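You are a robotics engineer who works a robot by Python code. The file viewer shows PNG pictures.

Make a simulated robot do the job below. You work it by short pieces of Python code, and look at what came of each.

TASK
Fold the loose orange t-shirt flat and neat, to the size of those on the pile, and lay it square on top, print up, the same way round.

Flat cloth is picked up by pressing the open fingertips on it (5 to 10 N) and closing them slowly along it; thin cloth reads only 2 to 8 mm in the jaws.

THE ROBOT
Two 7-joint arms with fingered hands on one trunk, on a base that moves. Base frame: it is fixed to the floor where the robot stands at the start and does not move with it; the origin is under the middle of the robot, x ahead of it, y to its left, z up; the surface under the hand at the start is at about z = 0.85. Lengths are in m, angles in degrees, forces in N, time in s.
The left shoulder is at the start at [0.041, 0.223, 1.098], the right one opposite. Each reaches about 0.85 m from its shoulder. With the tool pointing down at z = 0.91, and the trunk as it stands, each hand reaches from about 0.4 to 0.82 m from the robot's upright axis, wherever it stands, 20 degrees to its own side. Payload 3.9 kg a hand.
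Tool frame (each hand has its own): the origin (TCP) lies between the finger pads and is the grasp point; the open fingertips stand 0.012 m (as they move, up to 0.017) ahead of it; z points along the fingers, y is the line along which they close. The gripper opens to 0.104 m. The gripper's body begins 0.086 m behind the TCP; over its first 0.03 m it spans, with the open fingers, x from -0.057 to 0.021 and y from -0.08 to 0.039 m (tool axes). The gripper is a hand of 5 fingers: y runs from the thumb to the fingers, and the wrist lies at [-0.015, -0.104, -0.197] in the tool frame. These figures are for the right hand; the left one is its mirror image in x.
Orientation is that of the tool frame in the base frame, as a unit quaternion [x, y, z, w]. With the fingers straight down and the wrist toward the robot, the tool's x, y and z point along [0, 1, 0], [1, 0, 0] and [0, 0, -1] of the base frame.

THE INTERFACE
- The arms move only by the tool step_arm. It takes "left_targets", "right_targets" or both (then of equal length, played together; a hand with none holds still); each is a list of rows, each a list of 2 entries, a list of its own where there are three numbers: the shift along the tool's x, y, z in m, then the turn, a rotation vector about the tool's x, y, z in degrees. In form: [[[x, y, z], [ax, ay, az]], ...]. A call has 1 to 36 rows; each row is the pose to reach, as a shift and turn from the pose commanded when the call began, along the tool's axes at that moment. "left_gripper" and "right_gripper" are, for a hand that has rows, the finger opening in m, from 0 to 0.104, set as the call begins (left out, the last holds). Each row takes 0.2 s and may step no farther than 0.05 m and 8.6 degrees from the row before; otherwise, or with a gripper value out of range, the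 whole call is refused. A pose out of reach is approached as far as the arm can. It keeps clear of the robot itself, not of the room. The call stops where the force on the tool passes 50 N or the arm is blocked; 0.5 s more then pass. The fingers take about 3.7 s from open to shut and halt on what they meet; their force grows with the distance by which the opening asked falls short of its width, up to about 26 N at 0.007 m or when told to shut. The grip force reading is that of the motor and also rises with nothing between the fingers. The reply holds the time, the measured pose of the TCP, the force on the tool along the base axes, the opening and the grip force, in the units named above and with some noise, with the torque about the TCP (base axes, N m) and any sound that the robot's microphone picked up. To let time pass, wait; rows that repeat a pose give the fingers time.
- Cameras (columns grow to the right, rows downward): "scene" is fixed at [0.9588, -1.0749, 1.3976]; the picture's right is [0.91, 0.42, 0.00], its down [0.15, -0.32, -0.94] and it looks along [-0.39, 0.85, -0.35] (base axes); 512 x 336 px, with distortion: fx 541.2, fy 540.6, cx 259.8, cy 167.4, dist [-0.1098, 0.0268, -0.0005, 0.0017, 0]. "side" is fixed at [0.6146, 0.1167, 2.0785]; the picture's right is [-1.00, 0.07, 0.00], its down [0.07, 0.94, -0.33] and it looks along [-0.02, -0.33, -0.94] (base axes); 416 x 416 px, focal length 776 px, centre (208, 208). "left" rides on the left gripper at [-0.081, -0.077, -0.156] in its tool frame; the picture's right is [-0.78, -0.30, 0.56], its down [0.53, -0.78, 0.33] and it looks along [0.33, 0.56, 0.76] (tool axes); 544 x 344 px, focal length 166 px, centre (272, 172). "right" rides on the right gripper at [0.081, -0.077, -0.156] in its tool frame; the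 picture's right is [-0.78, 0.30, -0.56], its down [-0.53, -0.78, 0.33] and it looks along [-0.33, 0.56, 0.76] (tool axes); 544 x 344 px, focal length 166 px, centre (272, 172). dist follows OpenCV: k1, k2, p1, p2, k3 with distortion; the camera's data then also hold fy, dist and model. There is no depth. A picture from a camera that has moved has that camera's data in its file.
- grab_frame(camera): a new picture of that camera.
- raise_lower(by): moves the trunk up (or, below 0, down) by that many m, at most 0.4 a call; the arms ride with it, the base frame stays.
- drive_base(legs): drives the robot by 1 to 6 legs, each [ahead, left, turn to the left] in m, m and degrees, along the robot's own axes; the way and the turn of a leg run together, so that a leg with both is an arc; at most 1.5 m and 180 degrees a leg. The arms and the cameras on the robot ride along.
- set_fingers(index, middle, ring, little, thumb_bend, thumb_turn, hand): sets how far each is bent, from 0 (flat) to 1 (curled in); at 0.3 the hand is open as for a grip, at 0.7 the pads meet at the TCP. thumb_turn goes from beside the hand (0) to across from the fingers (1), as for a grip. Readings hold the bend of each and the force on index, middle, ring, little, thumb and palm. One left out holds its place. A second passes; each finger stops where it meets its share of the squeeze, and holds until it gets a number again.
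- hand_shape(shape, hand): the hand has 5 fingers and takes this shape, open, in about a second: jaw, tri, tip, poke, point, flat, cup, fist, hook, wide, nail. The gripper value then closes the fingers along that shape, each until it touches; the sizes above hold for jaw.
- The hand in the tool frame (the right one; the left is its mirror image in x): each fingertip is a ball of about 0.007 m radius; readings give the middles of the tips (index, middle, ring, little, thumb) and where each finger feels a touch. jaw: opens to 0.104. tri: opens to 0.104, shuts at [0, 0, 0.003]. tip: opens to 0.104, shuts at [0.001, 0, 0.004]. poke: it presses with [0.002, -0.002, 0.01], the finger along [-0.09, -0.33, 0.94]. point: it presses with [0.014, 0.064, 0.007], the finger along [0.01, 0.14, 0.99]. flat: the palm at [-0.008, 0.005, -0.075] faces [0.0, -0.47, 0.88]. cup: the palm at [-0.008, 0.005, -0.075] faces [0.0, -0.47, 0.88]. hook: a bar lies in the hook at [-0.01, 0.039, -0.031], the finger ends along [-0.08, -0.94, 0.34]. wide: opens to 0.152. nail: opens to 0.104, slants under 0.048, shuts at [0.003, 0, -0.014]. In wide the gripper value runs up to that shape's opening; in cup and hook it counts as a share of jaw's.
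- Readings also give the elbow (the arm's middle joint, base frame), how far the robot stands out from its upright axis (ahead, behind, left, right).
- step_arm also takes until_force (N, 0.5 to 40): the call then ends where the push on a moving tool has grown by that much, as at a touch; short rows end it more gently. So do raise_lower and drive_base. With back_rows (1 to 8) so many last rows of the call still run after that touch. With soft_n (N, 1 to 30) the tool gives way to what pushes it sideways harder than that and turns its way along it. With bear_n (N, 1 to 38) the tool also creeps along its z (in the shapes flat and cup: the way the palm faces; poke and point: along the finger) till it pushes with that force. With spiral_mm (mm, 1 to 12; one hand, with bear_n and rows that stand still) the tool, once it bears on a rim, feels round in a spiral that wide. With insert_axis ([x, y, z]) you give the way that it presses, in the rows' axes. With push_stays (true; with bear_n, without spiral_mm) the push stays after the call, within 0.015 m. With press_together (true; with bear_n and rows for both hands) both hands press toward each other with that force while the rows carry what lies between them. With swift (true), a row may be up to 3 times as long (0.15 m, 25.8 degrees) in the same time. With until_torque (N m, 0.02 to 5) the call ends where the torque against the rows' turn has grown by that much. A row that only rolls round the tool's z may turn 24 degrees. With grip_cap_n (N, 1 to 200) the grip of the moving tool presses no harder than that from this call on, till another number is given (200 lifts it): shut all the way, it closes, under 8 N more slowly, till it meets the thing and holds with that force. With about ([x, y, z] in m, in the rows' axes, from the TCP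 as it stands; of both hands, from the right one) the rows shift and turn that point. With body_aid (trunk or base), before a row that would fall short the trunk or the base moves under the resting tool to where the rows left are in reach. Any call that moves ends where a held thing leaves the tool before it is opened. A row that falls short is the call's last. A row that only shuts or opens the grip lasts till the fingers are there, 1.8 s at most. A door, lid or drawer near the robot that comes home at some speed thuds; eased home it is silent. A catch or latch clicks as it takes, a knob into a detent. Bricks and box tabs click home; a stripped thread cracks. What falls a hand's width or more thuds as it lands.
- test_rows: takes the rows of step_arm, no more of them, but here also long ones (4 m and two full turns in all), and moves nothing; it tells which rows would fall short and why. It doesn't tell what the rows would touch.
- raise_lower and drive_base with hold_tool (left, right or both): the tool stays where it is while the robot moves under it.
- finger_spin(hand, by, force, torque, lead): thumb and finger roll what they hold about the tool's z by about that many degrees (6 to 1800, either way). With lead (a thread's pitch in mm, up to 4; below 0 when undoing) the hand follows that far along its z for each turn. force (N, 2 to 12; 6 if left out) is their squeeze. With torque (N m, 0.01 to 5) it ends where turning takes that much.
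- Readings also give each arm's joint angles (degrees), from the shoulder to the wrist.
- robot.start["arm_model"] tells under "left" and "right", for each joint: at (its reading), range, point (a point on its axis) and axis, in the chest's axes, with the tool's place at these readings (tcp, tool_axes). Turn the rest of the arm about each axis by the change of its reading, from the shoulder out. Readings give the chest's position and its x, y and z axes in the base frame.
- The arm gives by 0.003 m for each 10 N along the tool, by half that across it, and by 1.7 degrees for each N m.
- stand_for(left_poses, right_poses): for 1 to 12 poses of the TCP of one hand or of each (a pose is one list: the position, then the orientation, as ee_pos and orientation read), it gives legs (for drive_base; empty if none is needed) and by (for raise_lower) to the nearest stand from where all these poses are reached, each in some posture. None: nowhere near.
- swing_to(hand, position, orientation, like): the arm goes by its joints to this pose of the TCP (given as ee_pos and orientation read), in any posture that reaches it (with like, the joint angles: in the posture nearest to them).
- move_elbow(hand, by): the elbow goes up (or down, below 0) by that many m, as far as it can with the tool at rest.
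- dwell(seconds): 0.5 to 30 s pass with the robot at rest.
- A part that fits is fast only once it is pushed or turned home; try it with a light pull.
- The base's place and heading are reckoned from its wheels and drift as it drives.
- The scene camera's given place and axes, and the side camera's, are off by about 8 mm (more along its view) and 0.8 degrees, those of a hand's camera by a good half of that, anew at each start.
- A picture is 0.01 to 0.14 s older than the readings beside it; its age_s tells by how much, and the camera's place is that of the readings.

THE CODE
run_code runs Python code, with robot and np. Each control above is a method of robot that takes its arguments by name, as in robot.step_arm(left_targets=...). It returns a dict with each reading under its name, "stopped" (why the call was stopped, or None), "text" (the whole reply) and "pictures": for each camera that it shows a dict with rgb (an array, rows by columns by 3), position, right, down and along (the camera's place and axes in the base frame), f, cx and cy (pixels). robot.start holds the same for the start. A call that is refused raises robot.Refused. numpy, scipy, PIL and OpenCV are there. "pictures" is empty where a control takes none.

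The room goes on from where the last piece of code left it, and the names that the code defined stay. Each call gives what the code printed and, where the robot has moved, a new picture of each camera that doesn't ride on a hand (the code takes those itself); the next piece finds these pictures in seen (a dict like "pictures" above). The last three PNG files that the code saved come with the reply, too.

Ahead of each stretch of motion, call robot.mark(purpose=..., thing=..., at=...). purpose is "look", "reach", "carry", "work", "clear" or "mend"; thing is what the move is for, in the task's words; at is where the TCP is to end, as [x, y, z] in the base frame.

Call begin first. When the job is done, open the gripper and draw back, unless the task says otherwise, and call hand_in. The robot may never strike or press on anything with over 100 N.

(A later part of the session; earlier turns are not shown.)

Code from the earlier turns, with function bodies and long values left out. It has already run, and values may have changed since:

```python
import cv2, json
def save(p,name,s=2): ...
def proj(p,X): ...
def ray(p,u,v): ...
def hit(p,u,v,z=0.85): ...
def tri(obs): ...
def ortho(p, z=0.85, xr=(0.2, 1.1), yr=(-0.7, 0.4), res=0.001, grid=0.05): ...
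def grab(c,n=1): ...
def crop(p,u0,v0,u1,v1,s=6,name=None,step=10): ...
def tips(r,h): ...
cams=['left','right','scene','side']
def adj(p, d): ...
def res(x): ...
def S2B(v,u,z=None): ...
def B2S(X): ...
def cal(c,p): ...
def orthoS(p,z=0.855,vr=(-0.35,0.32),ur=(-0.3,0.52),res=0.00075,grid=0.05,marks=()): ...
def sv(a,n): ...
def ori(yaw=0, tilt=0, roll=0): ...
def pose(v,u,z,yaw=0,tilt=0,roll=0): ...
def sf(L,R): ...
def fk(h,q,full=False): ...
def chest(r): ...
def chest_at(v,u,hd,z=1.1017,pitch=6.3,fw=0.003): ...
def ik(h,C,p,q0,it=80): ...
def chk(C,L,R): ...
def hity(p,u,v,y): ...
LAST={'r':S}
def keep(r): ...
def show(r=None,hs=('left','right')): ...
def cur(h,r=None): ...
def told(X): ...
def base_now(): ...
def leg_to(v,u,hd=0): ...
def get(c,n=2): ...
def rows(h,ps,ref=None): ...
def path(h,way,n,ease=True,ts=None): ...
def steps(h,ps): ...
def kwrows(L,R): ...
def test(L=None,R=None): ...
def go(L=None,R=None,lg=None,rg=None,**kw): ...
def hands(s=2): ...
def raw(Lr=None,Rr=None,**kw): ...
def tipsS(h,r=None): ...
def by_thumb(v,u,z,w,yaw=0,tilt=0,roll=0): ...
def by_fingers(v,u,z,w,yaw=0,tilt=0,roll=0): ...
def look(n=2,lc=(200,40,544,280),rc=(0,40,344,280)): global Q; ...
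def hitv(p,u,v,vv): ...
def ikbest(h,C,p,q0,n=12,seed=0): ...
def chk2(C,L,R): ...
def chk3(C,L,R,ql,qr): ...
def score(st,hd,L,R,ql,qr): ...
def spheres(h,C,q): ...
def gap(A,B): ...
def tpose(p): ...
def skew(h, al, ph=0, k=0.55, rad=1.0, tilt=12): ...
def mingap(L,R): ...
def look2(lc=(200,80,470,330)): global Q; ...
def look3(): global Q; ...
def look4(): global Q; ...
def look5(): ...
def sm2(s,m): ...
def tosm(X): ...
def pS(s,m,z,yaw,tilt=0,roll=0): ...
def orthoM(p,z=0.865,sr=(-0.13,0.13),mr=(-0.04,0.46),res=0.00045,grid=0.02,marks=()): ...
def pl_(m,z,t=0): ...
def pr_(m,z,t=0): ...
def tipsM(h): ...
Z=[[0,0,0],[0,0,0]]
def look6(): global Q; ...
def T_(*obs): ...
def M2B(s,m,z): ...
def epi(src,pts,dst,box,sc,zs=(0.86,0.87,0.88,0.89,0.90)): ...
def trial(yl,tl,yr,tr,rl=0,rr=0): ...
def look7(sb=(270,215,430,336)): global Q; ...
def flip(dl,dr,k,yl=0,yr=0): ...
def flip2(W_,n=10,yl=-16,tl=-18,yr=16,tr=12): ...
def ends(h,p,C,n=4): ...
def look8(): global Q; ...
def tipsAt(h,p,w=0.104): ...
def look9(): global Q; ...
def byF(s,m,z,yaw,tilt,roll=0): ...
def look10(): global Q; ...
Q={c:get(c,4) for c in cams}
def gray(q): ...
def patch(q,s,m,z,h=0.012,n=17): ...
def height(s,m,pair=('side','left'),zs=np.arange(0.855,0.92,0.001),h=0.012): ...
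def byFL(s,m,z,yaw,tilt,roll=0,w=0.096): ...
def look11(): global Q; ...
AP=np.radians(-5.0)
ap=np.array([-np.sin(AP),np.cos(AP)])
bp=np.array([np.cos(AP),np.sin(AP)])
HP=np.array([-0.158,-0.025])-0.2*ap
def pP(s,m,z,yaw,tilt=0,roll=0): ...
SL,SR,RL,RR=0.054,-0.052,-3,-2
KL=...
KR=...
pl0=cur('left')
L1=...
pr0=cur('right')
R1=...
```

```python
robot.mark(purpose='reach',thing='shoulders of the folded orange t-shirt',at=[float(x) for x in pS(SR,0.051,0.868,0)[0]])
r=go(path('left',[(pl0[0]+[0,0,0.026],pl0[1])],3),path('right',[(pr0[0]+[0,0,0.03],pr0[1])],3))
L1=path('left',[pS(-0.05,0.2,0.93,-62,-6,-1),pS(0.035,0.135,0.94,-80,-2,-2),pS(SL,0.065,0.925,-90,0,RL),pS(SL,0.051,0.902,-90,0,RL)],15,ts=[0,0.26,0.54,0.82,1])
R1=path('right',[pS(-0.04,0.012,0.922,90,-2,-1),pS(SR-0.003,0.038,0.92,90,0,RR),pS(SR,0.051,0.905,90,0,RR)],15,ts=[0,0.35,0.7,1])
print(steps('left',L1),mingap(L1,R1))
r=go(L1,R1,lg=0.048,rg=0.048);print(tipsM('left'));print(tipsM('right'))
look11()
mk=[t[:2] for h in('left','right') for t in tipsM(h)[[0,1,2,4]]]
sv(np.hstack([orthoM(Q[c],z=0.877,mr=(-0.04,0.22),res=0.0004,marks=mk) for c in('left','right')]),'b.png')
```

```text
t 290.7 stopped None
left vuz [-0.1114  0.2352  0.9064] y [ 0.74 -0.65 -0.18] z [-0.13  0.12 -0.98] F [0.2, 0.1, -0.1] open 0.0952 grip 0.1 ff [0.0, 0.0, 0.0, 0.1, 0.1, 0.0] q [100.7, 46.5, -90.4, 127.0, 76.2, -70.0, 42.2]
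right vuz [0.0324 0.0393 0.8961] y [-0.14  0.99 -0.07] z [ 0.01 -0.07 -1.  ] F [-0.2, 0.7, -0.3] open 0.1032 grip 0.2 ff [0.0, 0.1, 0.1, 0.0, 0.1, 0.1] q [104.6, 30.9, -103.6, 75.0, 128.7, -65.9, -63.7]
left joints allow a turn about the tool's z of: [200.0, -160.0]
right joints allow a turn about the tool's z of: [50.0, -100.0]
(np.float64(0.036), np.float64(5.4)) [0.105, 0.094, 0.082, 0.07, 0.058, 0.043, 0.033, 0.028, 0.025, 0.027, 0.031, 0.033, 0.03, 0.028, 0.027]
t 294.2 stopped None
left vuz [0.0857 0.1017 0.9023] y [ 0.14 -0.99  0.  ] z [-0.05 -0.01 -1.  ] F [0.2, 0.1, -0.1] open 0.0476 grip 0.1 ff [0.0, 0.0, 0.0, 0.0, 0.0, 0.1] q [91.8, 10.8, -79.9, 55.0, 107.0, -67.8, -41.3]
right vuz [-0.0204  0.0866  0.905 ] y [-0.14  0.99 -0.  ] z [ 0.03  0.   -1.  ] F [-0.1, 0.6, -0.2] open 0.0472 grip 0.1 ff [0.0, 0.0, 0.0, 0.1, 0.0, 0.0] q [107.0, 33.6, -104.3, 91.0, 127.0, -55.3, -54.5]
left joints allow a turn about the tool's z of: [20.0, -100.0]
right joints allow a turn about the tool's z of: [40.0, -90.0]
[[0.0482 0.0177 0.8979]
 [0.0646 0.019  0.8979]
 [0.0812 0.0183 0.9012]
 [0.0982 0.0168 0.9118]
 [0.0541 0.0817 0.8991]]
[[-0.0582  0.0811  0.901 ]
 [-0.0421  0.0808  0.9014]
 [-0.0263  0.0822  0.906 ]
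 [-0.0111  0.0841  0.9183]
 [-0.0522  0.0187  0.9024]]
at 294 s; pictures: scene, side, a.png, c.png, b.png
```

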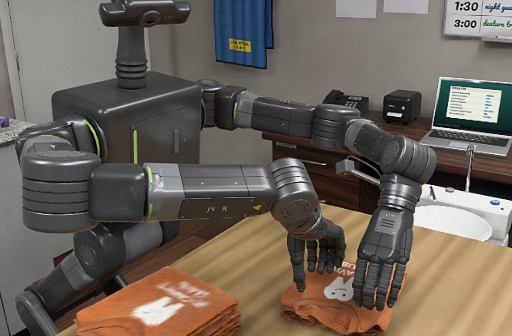

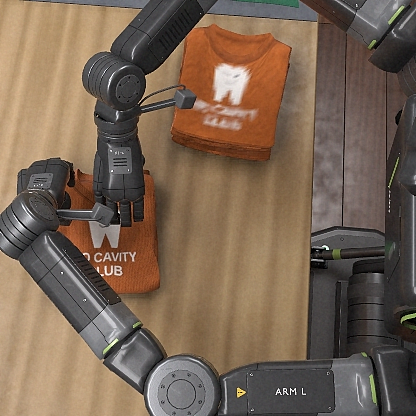

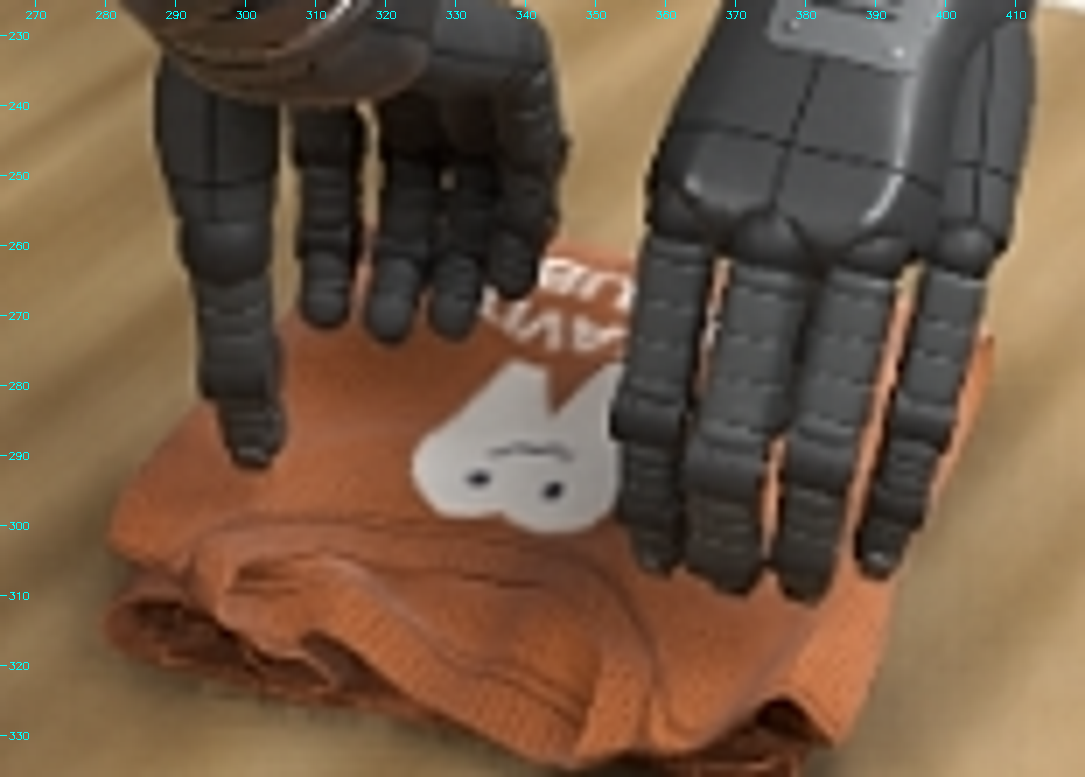

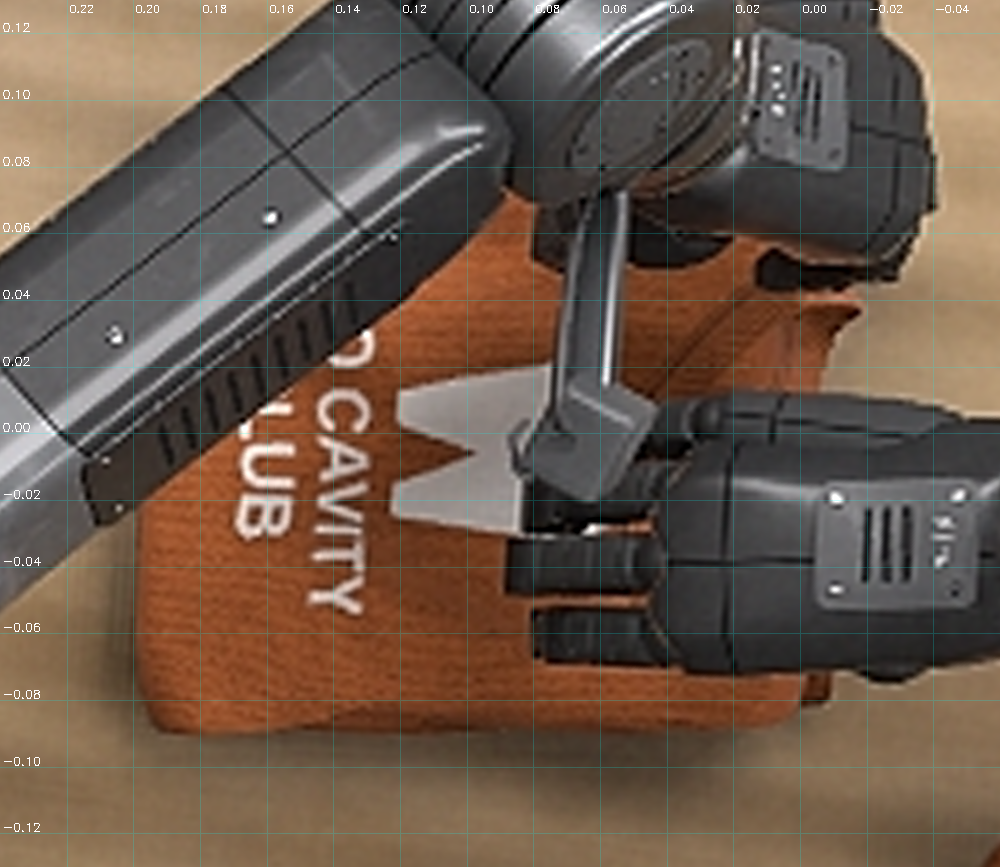

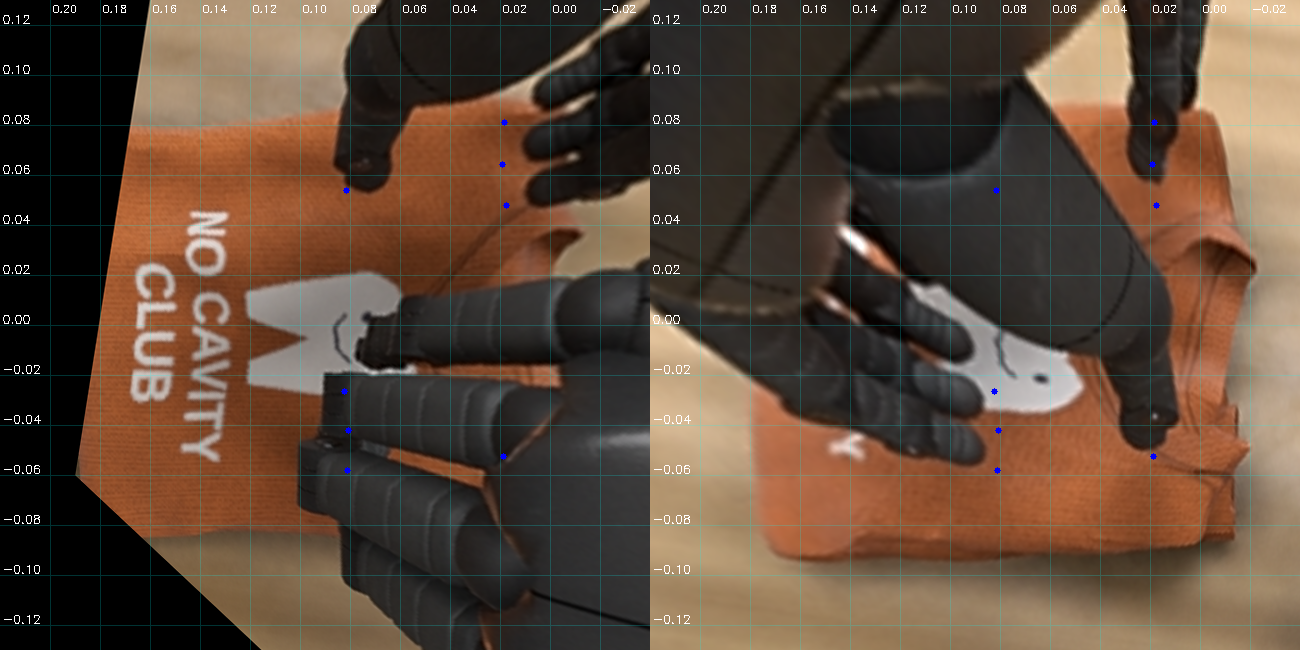

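```python
r=go(path('left',[pS(SL,0.054,0.874,-90,0,RL)],4),path('right',[pS(SR,0.054,0.876,90,0,RR)],4))
r=raw([Z]*6,[Z]*6,bear_n=7)
T0={h:tipsM(h) for h in('left','right')};print(T0['left']);print(T0['right'])
n=9
Lr=[[[0,float(-0.0175*min(i+1,n)/n),0],[0,0,0]] for i in range(n+2)]
Rr=[[[0,float(0.0255*min(i+1,n)/n),0],[0,0,0]] for i in range(n+2)]
r=raw(Lr,Rr,bear_n=7,left_gripper=0.0,right_gripper=0.0)
print(tipsM('left'));print(tipsM('right'));print(tosm(cur('left')[0]),tosm(cur('right')[0]))
look11();sv(np.hstack([crop(Q['left'],200,110,400,330,3,step=0),crop(Q['right'],170,100,370,320,3,step=0)]),'b.png')
```

```text
t 296.3 stopped None
left vuz [0.0838 0.1067 0.8739] y [ 0.14 -0.99  0.  ] z [-0.05 -0.01 -1.  ] F [0.3, -0.3, 0.5] open 0.0476 grip 0.0 ff [0.0, 0.1, 0.0, 0.0, 0.1, 0.0] q [88.8, 11.8, -79.9, 56.1, 105.6, -65.9, -42.4]
right vuz [-0.0199  0.092   0.8752] y [-0.14  0.99 -0.  ] z [ 0.03  0.   -1.  ] F [-0.2, 0.4, 0.8] open 0.0492 grip 0.2 ff [0.1, 0.0, 0.0, 0.0, 0.1, 0.0] q [103.5, 32.7, -104.7, 90.4, 124.7, -52.9, -55.0]
left joints allow a turn about the tool's z of: [20.0, -100.0]
right joints allow a turn about the tool's z of: [30.0, -90.0]
t 298.1 stopped None
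left vuz [0.0834 0.1063 0.8691] y [ 0.14 -0.99  0.01] z [-0.05 -0.01 -1.  ] F [1.2, 0.1, 7.4] open 0.048 grip 0.0 ff [0.1, 0.0, 0.0, 0.1, 0.0, 0.1] q [88.2, 11.7, -79.8, 56.0, 105.2, -65.4, -42.7]
right vuz [-0.0206  0.0925  0.8697] y [-0.14  0.99 -0.  ] z [ 0.03  0.   -1.  ] F [-0.4, 0.5, 4.6] open 0.048 grip 0.0 ff [0.0, 0.0, 0.0, 0.0, 0.1, 0.1] q [102.7, 32.6, -104.7, 90.3, 124.3, -52.4, -55.3]
[[0.0467 0.0227 0.8648]
 [0.0631 0.024  0.8649]
 [0.0797 0.0234 0.8682]
 [0.0966 0.0219 0.8789]
 [0.0524 0.0867 0.8658]]
[[-0.0575  0.0869  0.8657]
 [-0.0414  0.0866  0.8661]
 [-0.0256  0.088   0.8707]
 [-0.0104  0.0899  0.883 ]
 [-0.0517  0.0239  0.8676]]
t 301.1 stopped None
left vuz [0.0806 0.1236 0.8699] y [ 0.14 -0.99  0.  ] z [-0.05 -0.01 -1.  ] F [-1.2, -0.7, 7.3] open 0.0008 grip 25.9 ff [0.1, 0.0, 0.0, 0.0, 0.1, 0.0] q [87.9, 14.5, -79.3, 58.6, 105.1, -66.1, -42.6]
right vuz [-0.0227  0.1177  0.8706] y [-0.14  0.99  0.  ] z [ 0.04  0.01 -1.  ] F [1.4, -0.9, 7.7] open 0.0012 grip 26.3 ff [0.0, 0.0, 0.0, 0.0, 0.0, 0.0] q [102.5, 29.5, -104.3, 89.8, 123.1, -50.9, -52.4]
[[0.0471 0.063  0.8647]
 [0.0634 0.0642 0.865 ]
 [0.0803 0.0677 0.8669]
 [0.0963 0.07   0.881 ]
 [0.052  0.0822 0.8671]]
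[[-0.0563  0.0797  0.8676]
 [-0.0424  0.0807  0.8684]
 [-0.0226  0.0807  0.87  ]
 [-0.0082  0.0826  0.8847]
 [-0.0504  0.0611  0.8687]]
[0.0525 0.0719 0.8699] [-0.0506  0.0809  0.8706]
at 304 s; pictures: scene, side, a.png, c.png, b.png
```

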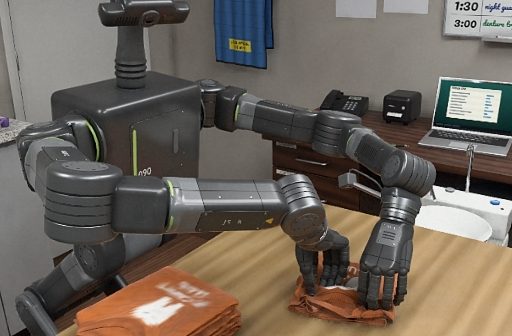

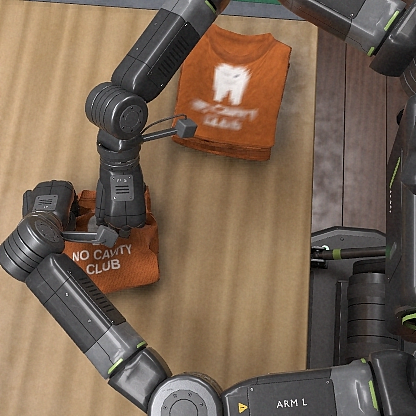

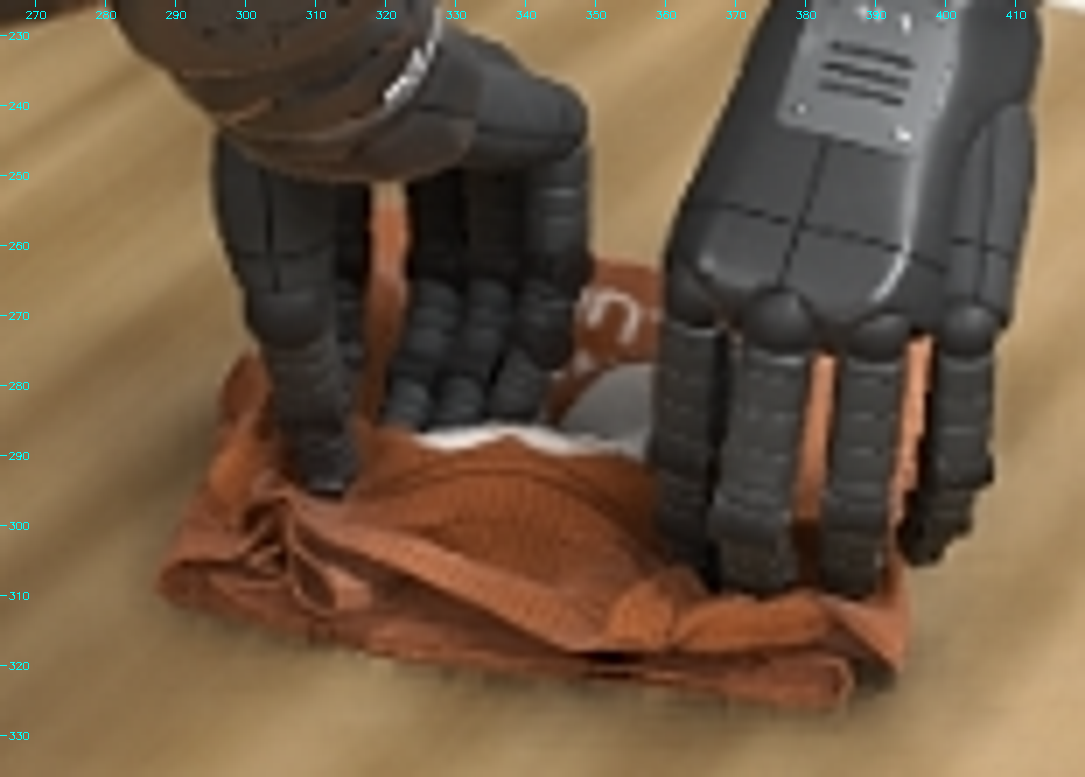

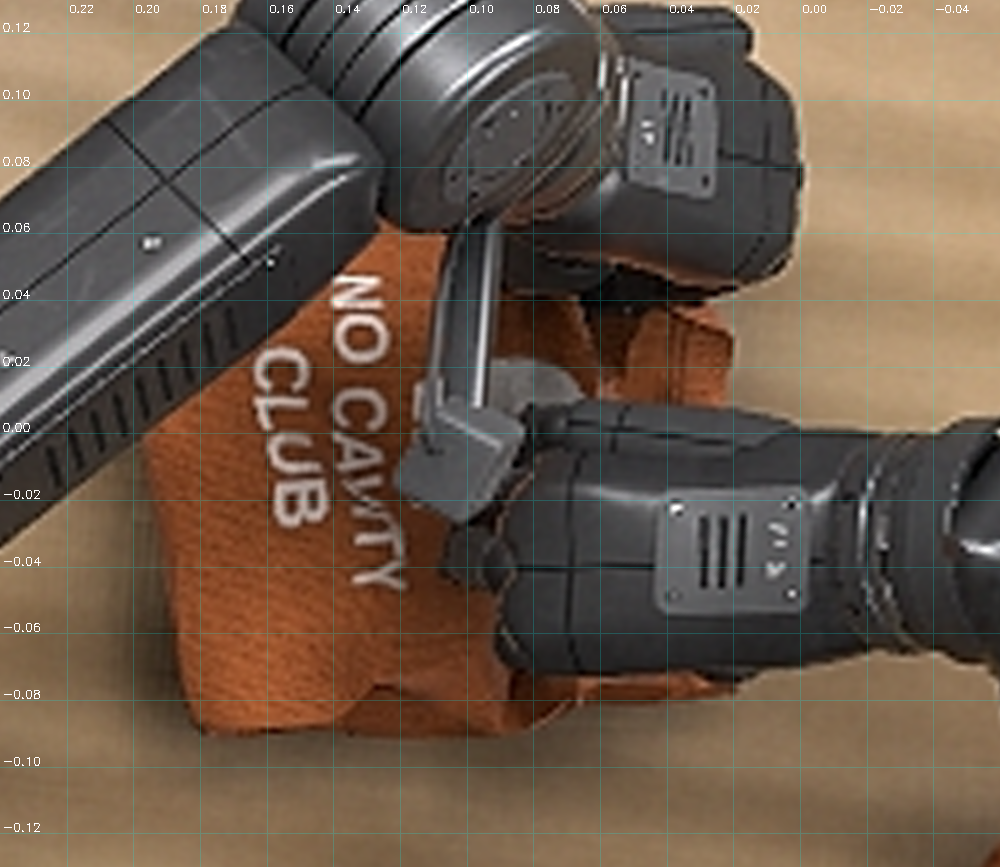

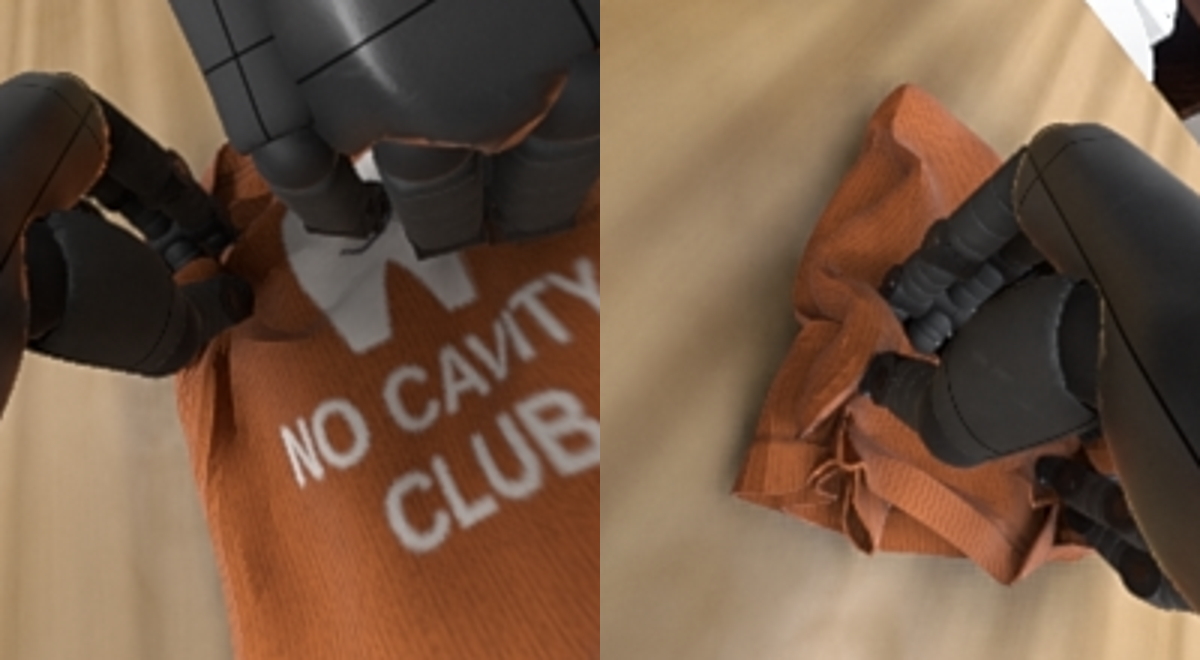

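```python
import inspect
robot.mark(purpose='carry',thing='folded orange t-shirt',at=list(map(float,pS(0,0.08,1.065,0)[0])))
L=path('left',[pS(SL,0.074,0.915,-90,0,RL)],6);R=path('right',[pS(SR,0.083,0.915,90,0,RR)],6)
print(steps('left',L),steps('right',R),mingap(L,R))
r=go(L,R)
look11()
```

```text
(np.float64(0.009), np.float64(0.0)) (np.float64(0.009), np.float64(0.1)) [0.023, 0.024, 0.024, 0.025, 0.025, 0.025]
t 306.9 stopped None
left vuz [0.0815 0.1267 0.9107] y [ 0.14 -0.99 -0.  ] z [-0.05 -0.01 -1.  ] F [-0.1, -0.2, -0.6] open 0.0 grip 26.0 ff [0.1, 0.0, 0.1, 0.1, 0.0, 0.1] q [91.4, 14.8, -77.4, 59.2, 105.6, -70.0, -40.3]
right vuz [-0.025   0.1196  0.9112] y [-0.14  0.99  0.  ] z [ 0.03  0.   -1.  ] F [0.5, 0.8, -0.3] open 0.0 grip 26.0 ff [0.0, 0.0, 0.0, 0.0, 0.0, 0.0] q [106.7, 29.6, -102.6, 90.3, 125.5, -54.6, -50.1]
left joints allow a turn about the tool's z of: [30.0, -90.0]
right joints allow a turn about the tool's z of: [40.0, -80.0]
at 307 s; pictures: scene, side, a.png, b.png, c.png
```

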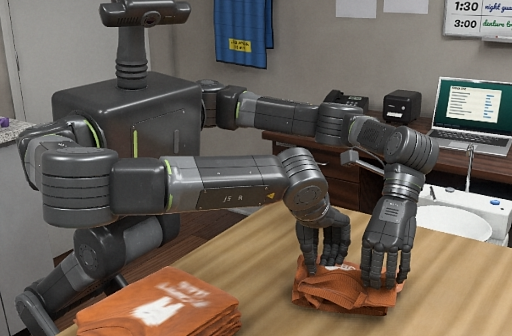

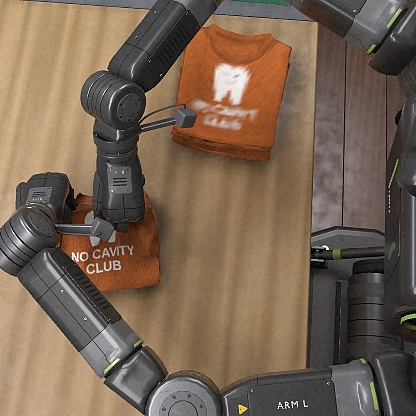

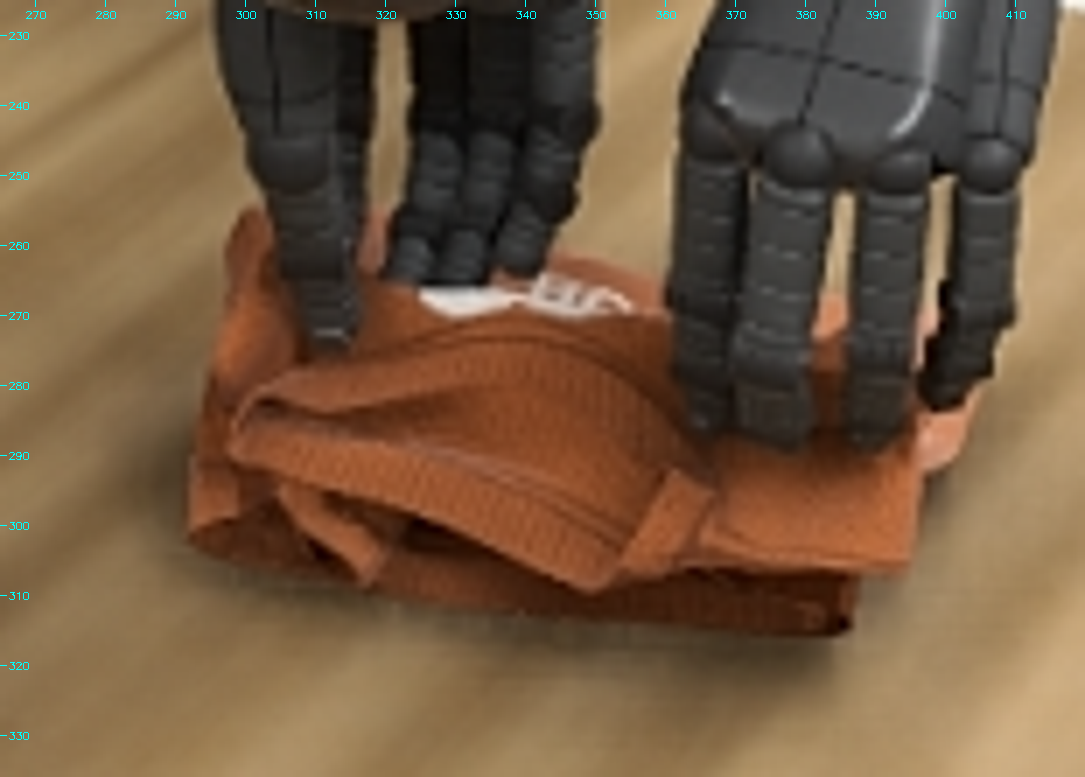

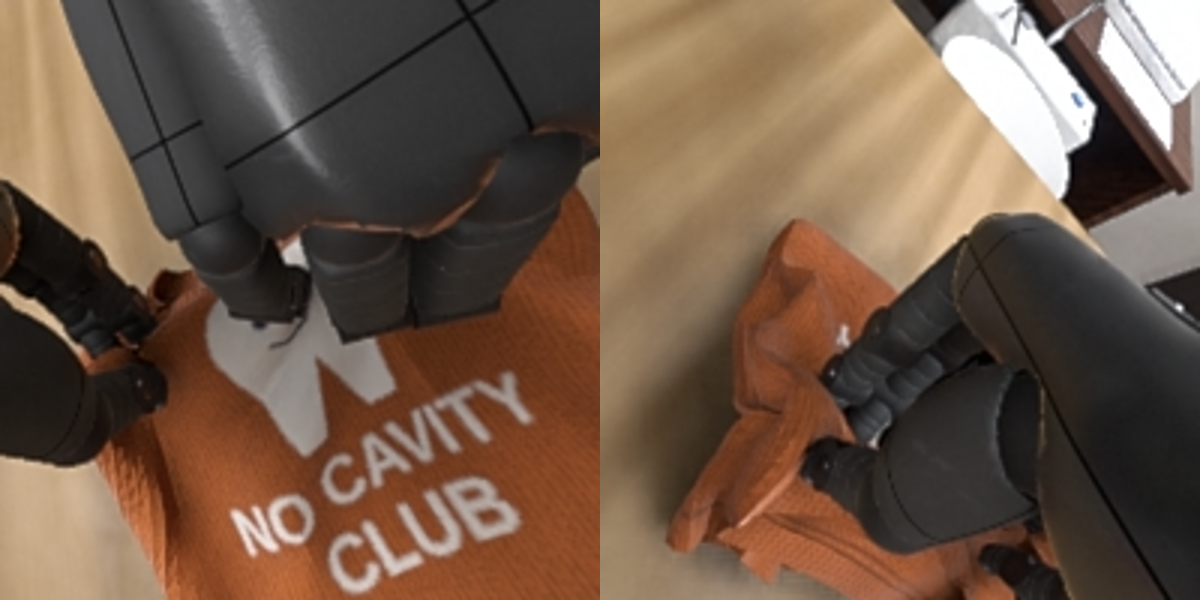

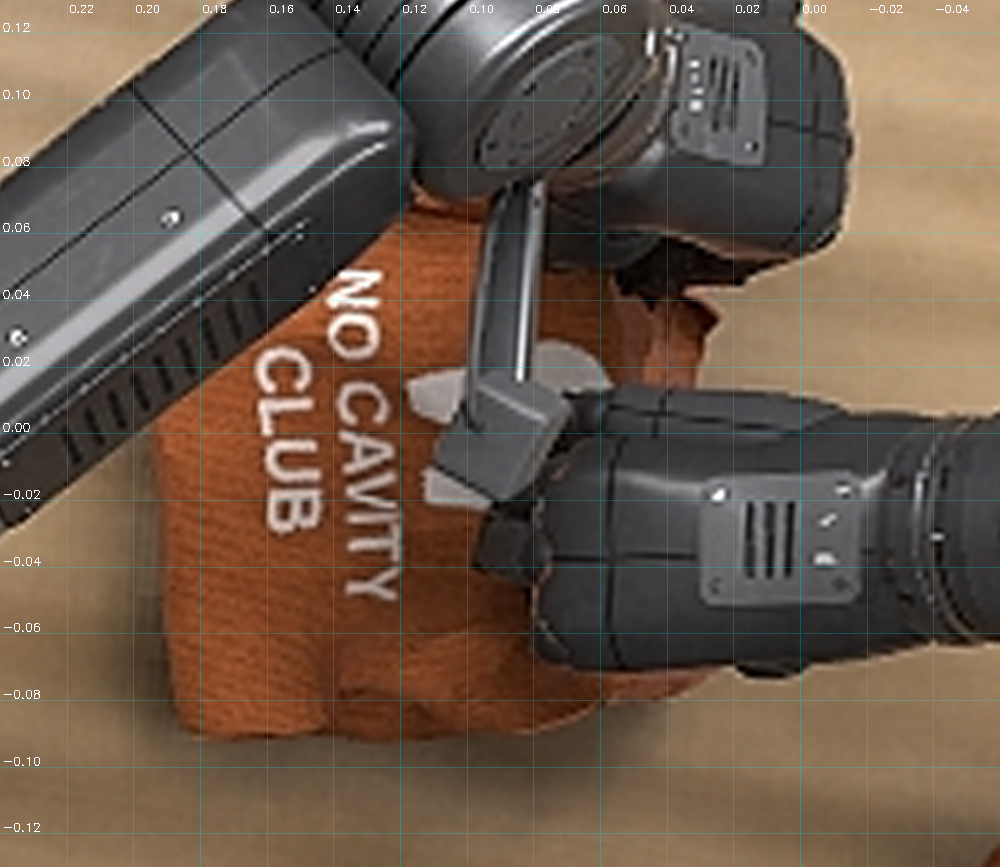

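```python
L=path('left',[pS(SL,0.085,0.975,-90,0,RL)],6);R=path('right',[pS(SR,0.094,0.975,90,0,RR)],6)
print(steps('left',L),steps('right',R),mingap(L,R))
r=go(L,R)
Q={c:get(c,3) for c in cams}
crop(Q['scene'],265,200,430,336,6,'a.png',step=10)
sv(np.hstack([crop(Q['left'],200,60,460,320,2,step=0),crop(Q['right'],160,60,420,320,2,step=0)]),'b.png')
sv(orthoM(Q['side'],z=0.90,mr=(-0.06,0.24),res=0.0004),'c.png')
```

```text
(np.float64(0.013), np.float64(0.0)) (np.float64(0.013), np.float64(0.1)) [0.025, 0.025, 0.025, 0.025, 0.025, 0.025]
t 308.9 stopped None
left vuz [0.0807 0.1372 0.9755] y [ 0.14 -0.99 -0.  ] z [-0.05 -0.01 -1.  ] F [-0.1, -0.3, -0.7] open 0.0 grip 26.1 ff [0.0, 0.0, 0.0, 0.0, 0.0, 0.0] q [96.9, 15.3, -75.5, 58.3, 108.0, -75.5, -38.6]
right vuz [-0.026   0.1306  0.9743] y [-0.15  0.99  0.01] z [ 0.03  0.01 -1.  ] F [0.4, 0.8, -0.6] open 0.0 grip 25.9 ff [0.0, 0.0, 0.0, 0.1, 0.0, 0.0] q [111.0, 28.3, -98.3, 88.6, 127.6, -60.1, -46.8]
left joints allow a turn about the tool's z of: [30.0, -90.0]
right joints allow a turn about the tool's z of: [180.0, -80.0]
at 309 s; pictures: scene, side, a.png, b.png, c.png
```

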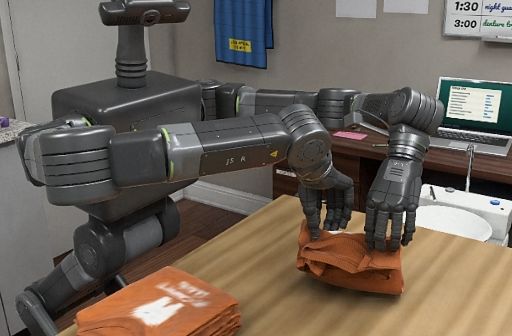

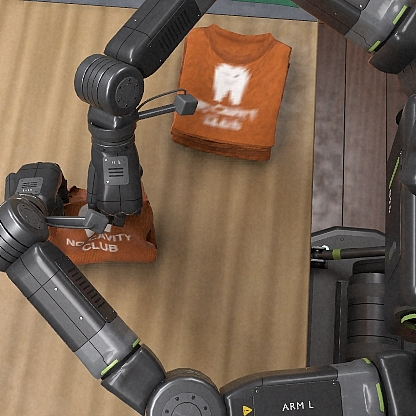

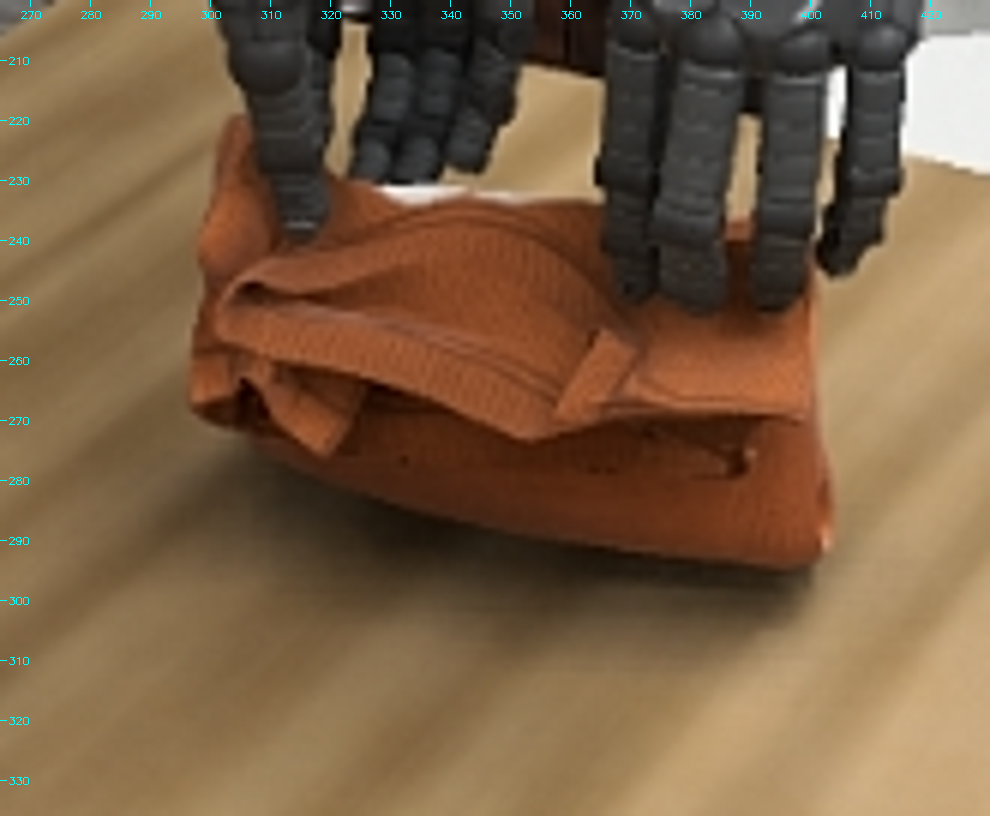

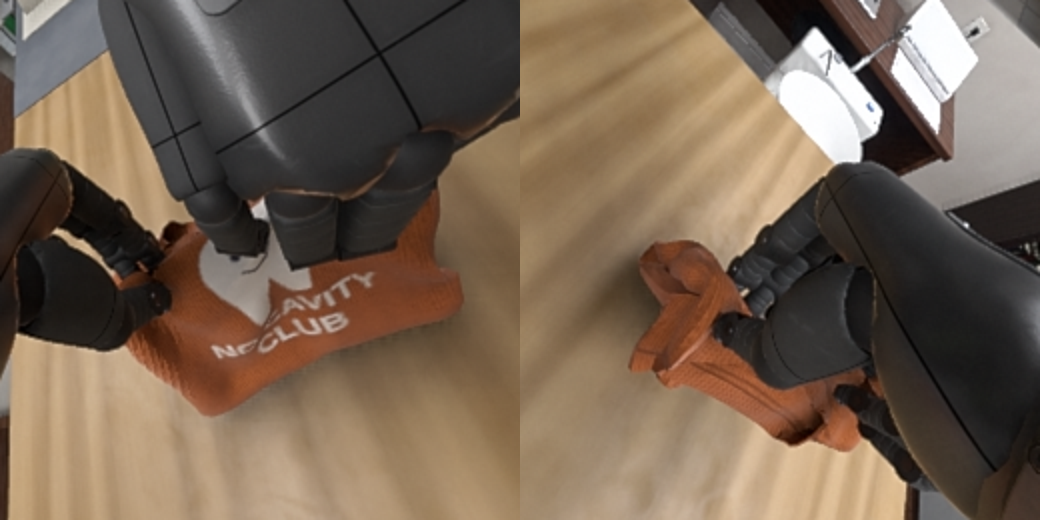

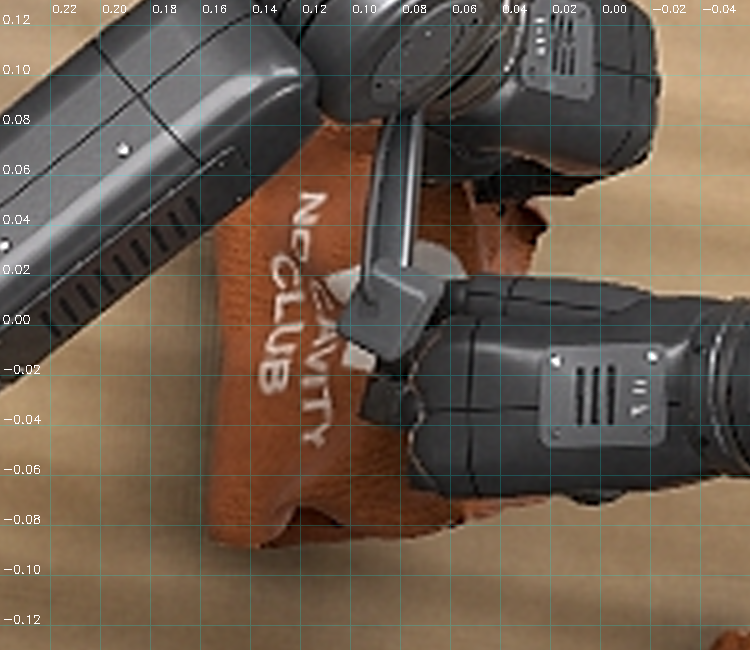

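```python
L=path('left',[pS(SL,0.09,1.06,-90,0,RL)],7);R=path('right',[pS(SR,0.099,1.06,90,0,RR)],7)
print(steps('left',L),steps('right',R),mingap(L,R))
print(robot.test_rows(**kwrows(L,R))['text'][:600])
r=go(L,R)
Q={c:get(c,3) for c in cams}
crop(Q['scene'],265,150,440,310,6,'a.png',step=10)
sv(np.hstack([crop(Q['left'],200,60,460,320,2,step=0),crop(Q['right'],160,60,420,320,2,step=0)]),'b.png')
sv(orthoM(Q['side'],z=0.98,mr=(-0.06,0.24),res=0.0004),'c.png')
```

```text
(np.float64(0.015), np.float64(0.0)) (np.float64(0.015), np.float64(0.1)) [0.026, 0.026, 0.026, 0.026, 0.025, 0.025, 0.025]
every row is in reach
left fingertips at the last pose, as now bent (base frame): [[0.784, -0.282, 1.056], [0.801, -0.283, 1.056], [0.82, -0.278, 1.058], [0.835, -0.276, 1.071], [0.791, -0.263, 1.057]]
right fingertips at the last pose, as now bent (base frame): [[0.68, -0.262, 1.056], [0.698, -0.264, 1.057], [0.713, -0.264, 1.062], [0.728, -0.262, 1.074], [0.686, -0.281, 1.058]]
t 311.1 stopped None
left vuz [0.0791 0.1413 1.06  ] y [ 0.15 -0.99 -0.  ] z [-0.05 -0.01 -1.  ] F [-0.1, -0.3, -0.7] open 0.0 grip 25.8 ff [0.0, 0.0, 0.1, 0.0, 0.1, 0.0] q [105.5, 12.9, -73.5, 52.2, 111.2, -82.9, -37.2]
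right vuz [-0.0279  0.1358  1.0608] y [-0.15  0.99 -0.  ] z [ 0.04  0.   -1.  ] F [0.4, 0.6, -0.5] open 0.0 grip 25.6 ff [0.0, 0.0, 0.1, 0.0, 0.1, 0.0] q [119.4, 25.6, -95.5, 82.9, 133.6, -68.3, -45.0]
left joints allow a turn about the tool's z of: [20.0, -90.0]
right joints allow a turn about the tool's z of: [160.0, -70.0]
at 312 s; pictures: scene, side, a.png, b.png, c.png
```

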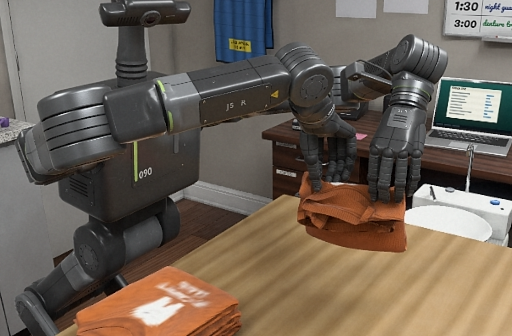

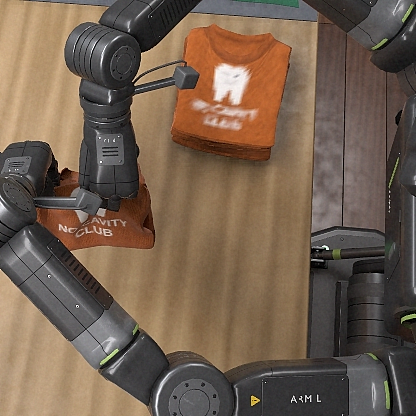

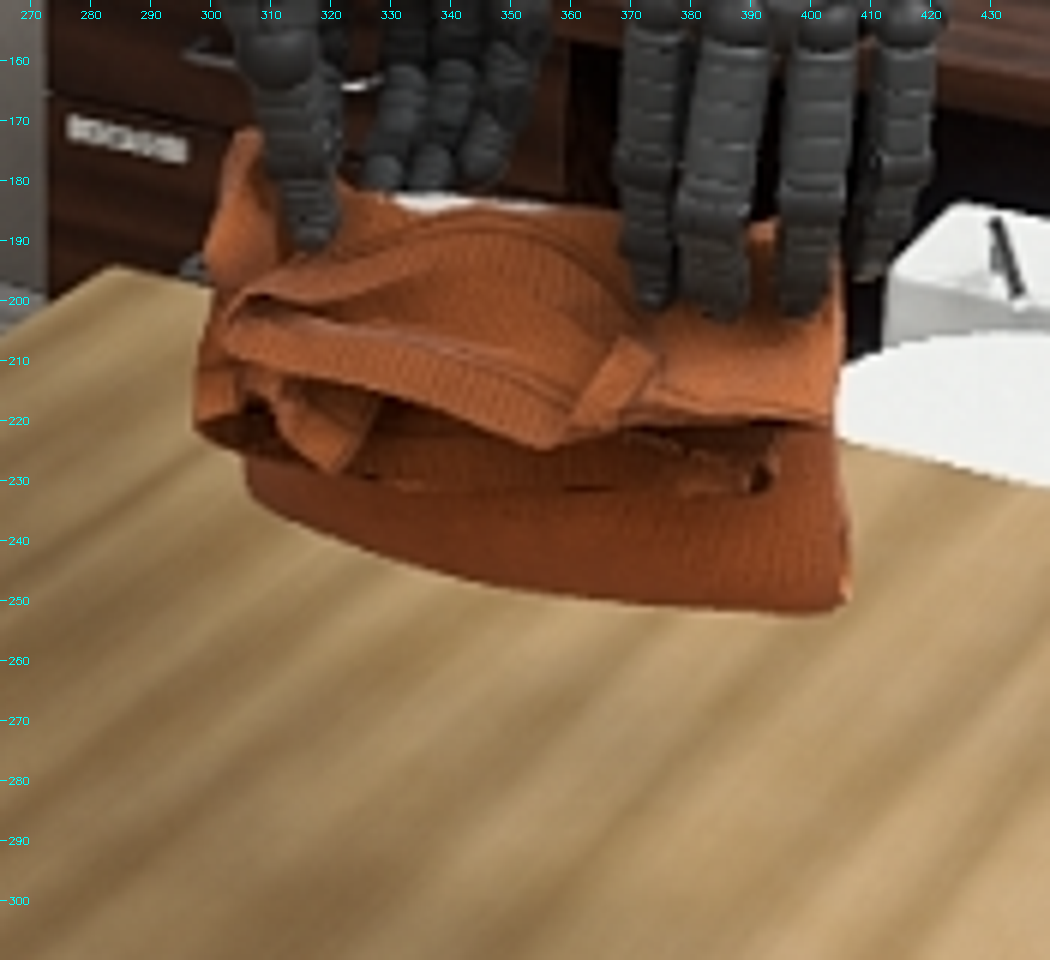

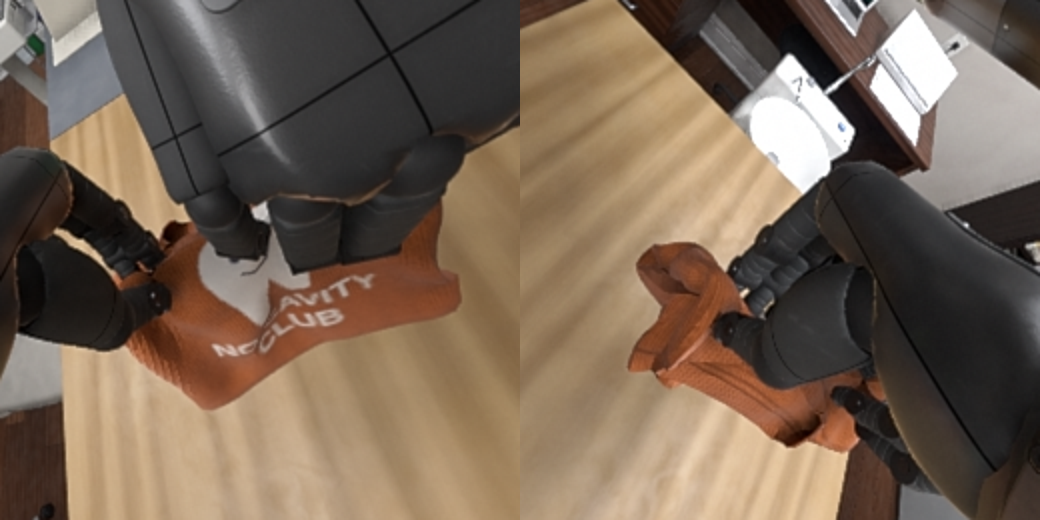

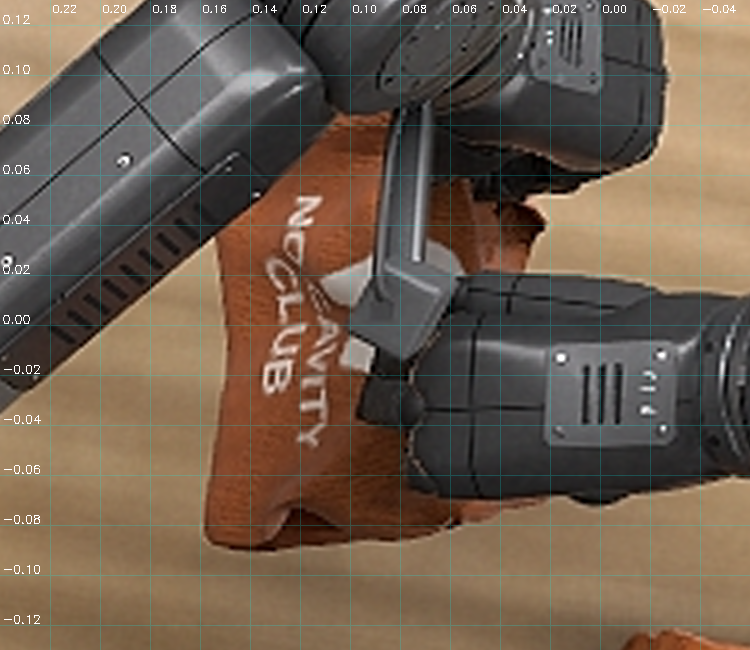

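```python
for nm,obs in [('far corner',[('scene',405,250),('left',304,263)]),('near corner',[('side',153,246),('left',429,212)]),('near corner',[('side',153,246),('scene',307,230)]),('B of CLUB',[('side',112,230),('left',367,218)])]:
    try:
        x=T_(*obs);print(nm,x)
    except Exception as e: print(nm,e)
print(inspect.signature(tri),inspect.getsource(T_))
print(base_now(),leg_to(-0.58,0.06,-13))
print(HP,np.degrees(AP),ap,bp)
crop(Q['side'],40,160,170,270,7,'a.png',step=10)
```

```text
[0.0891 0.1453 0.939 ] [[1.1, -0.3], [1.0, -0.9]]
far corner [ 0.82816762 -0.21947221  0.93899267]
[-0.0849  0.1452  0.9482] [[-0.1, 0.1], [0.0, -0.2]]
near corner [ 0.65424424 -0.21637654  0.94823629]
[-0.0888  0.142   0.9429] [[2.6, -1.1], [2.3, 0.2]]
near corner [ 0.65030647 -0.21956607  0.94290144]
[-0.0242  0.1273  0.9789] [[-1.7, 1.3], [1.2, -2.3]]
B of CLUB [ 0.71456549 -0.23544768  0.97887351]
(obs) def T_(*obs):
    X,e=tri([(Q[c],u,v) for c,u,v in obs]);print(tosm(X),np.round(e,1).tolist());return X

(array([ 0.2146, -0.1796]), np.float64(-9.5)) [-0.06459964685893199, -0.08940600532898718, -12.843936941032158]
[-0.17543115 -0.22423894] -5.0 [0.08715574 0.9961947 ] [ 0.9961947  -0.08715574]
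at 312 s; pictures: a.png
```

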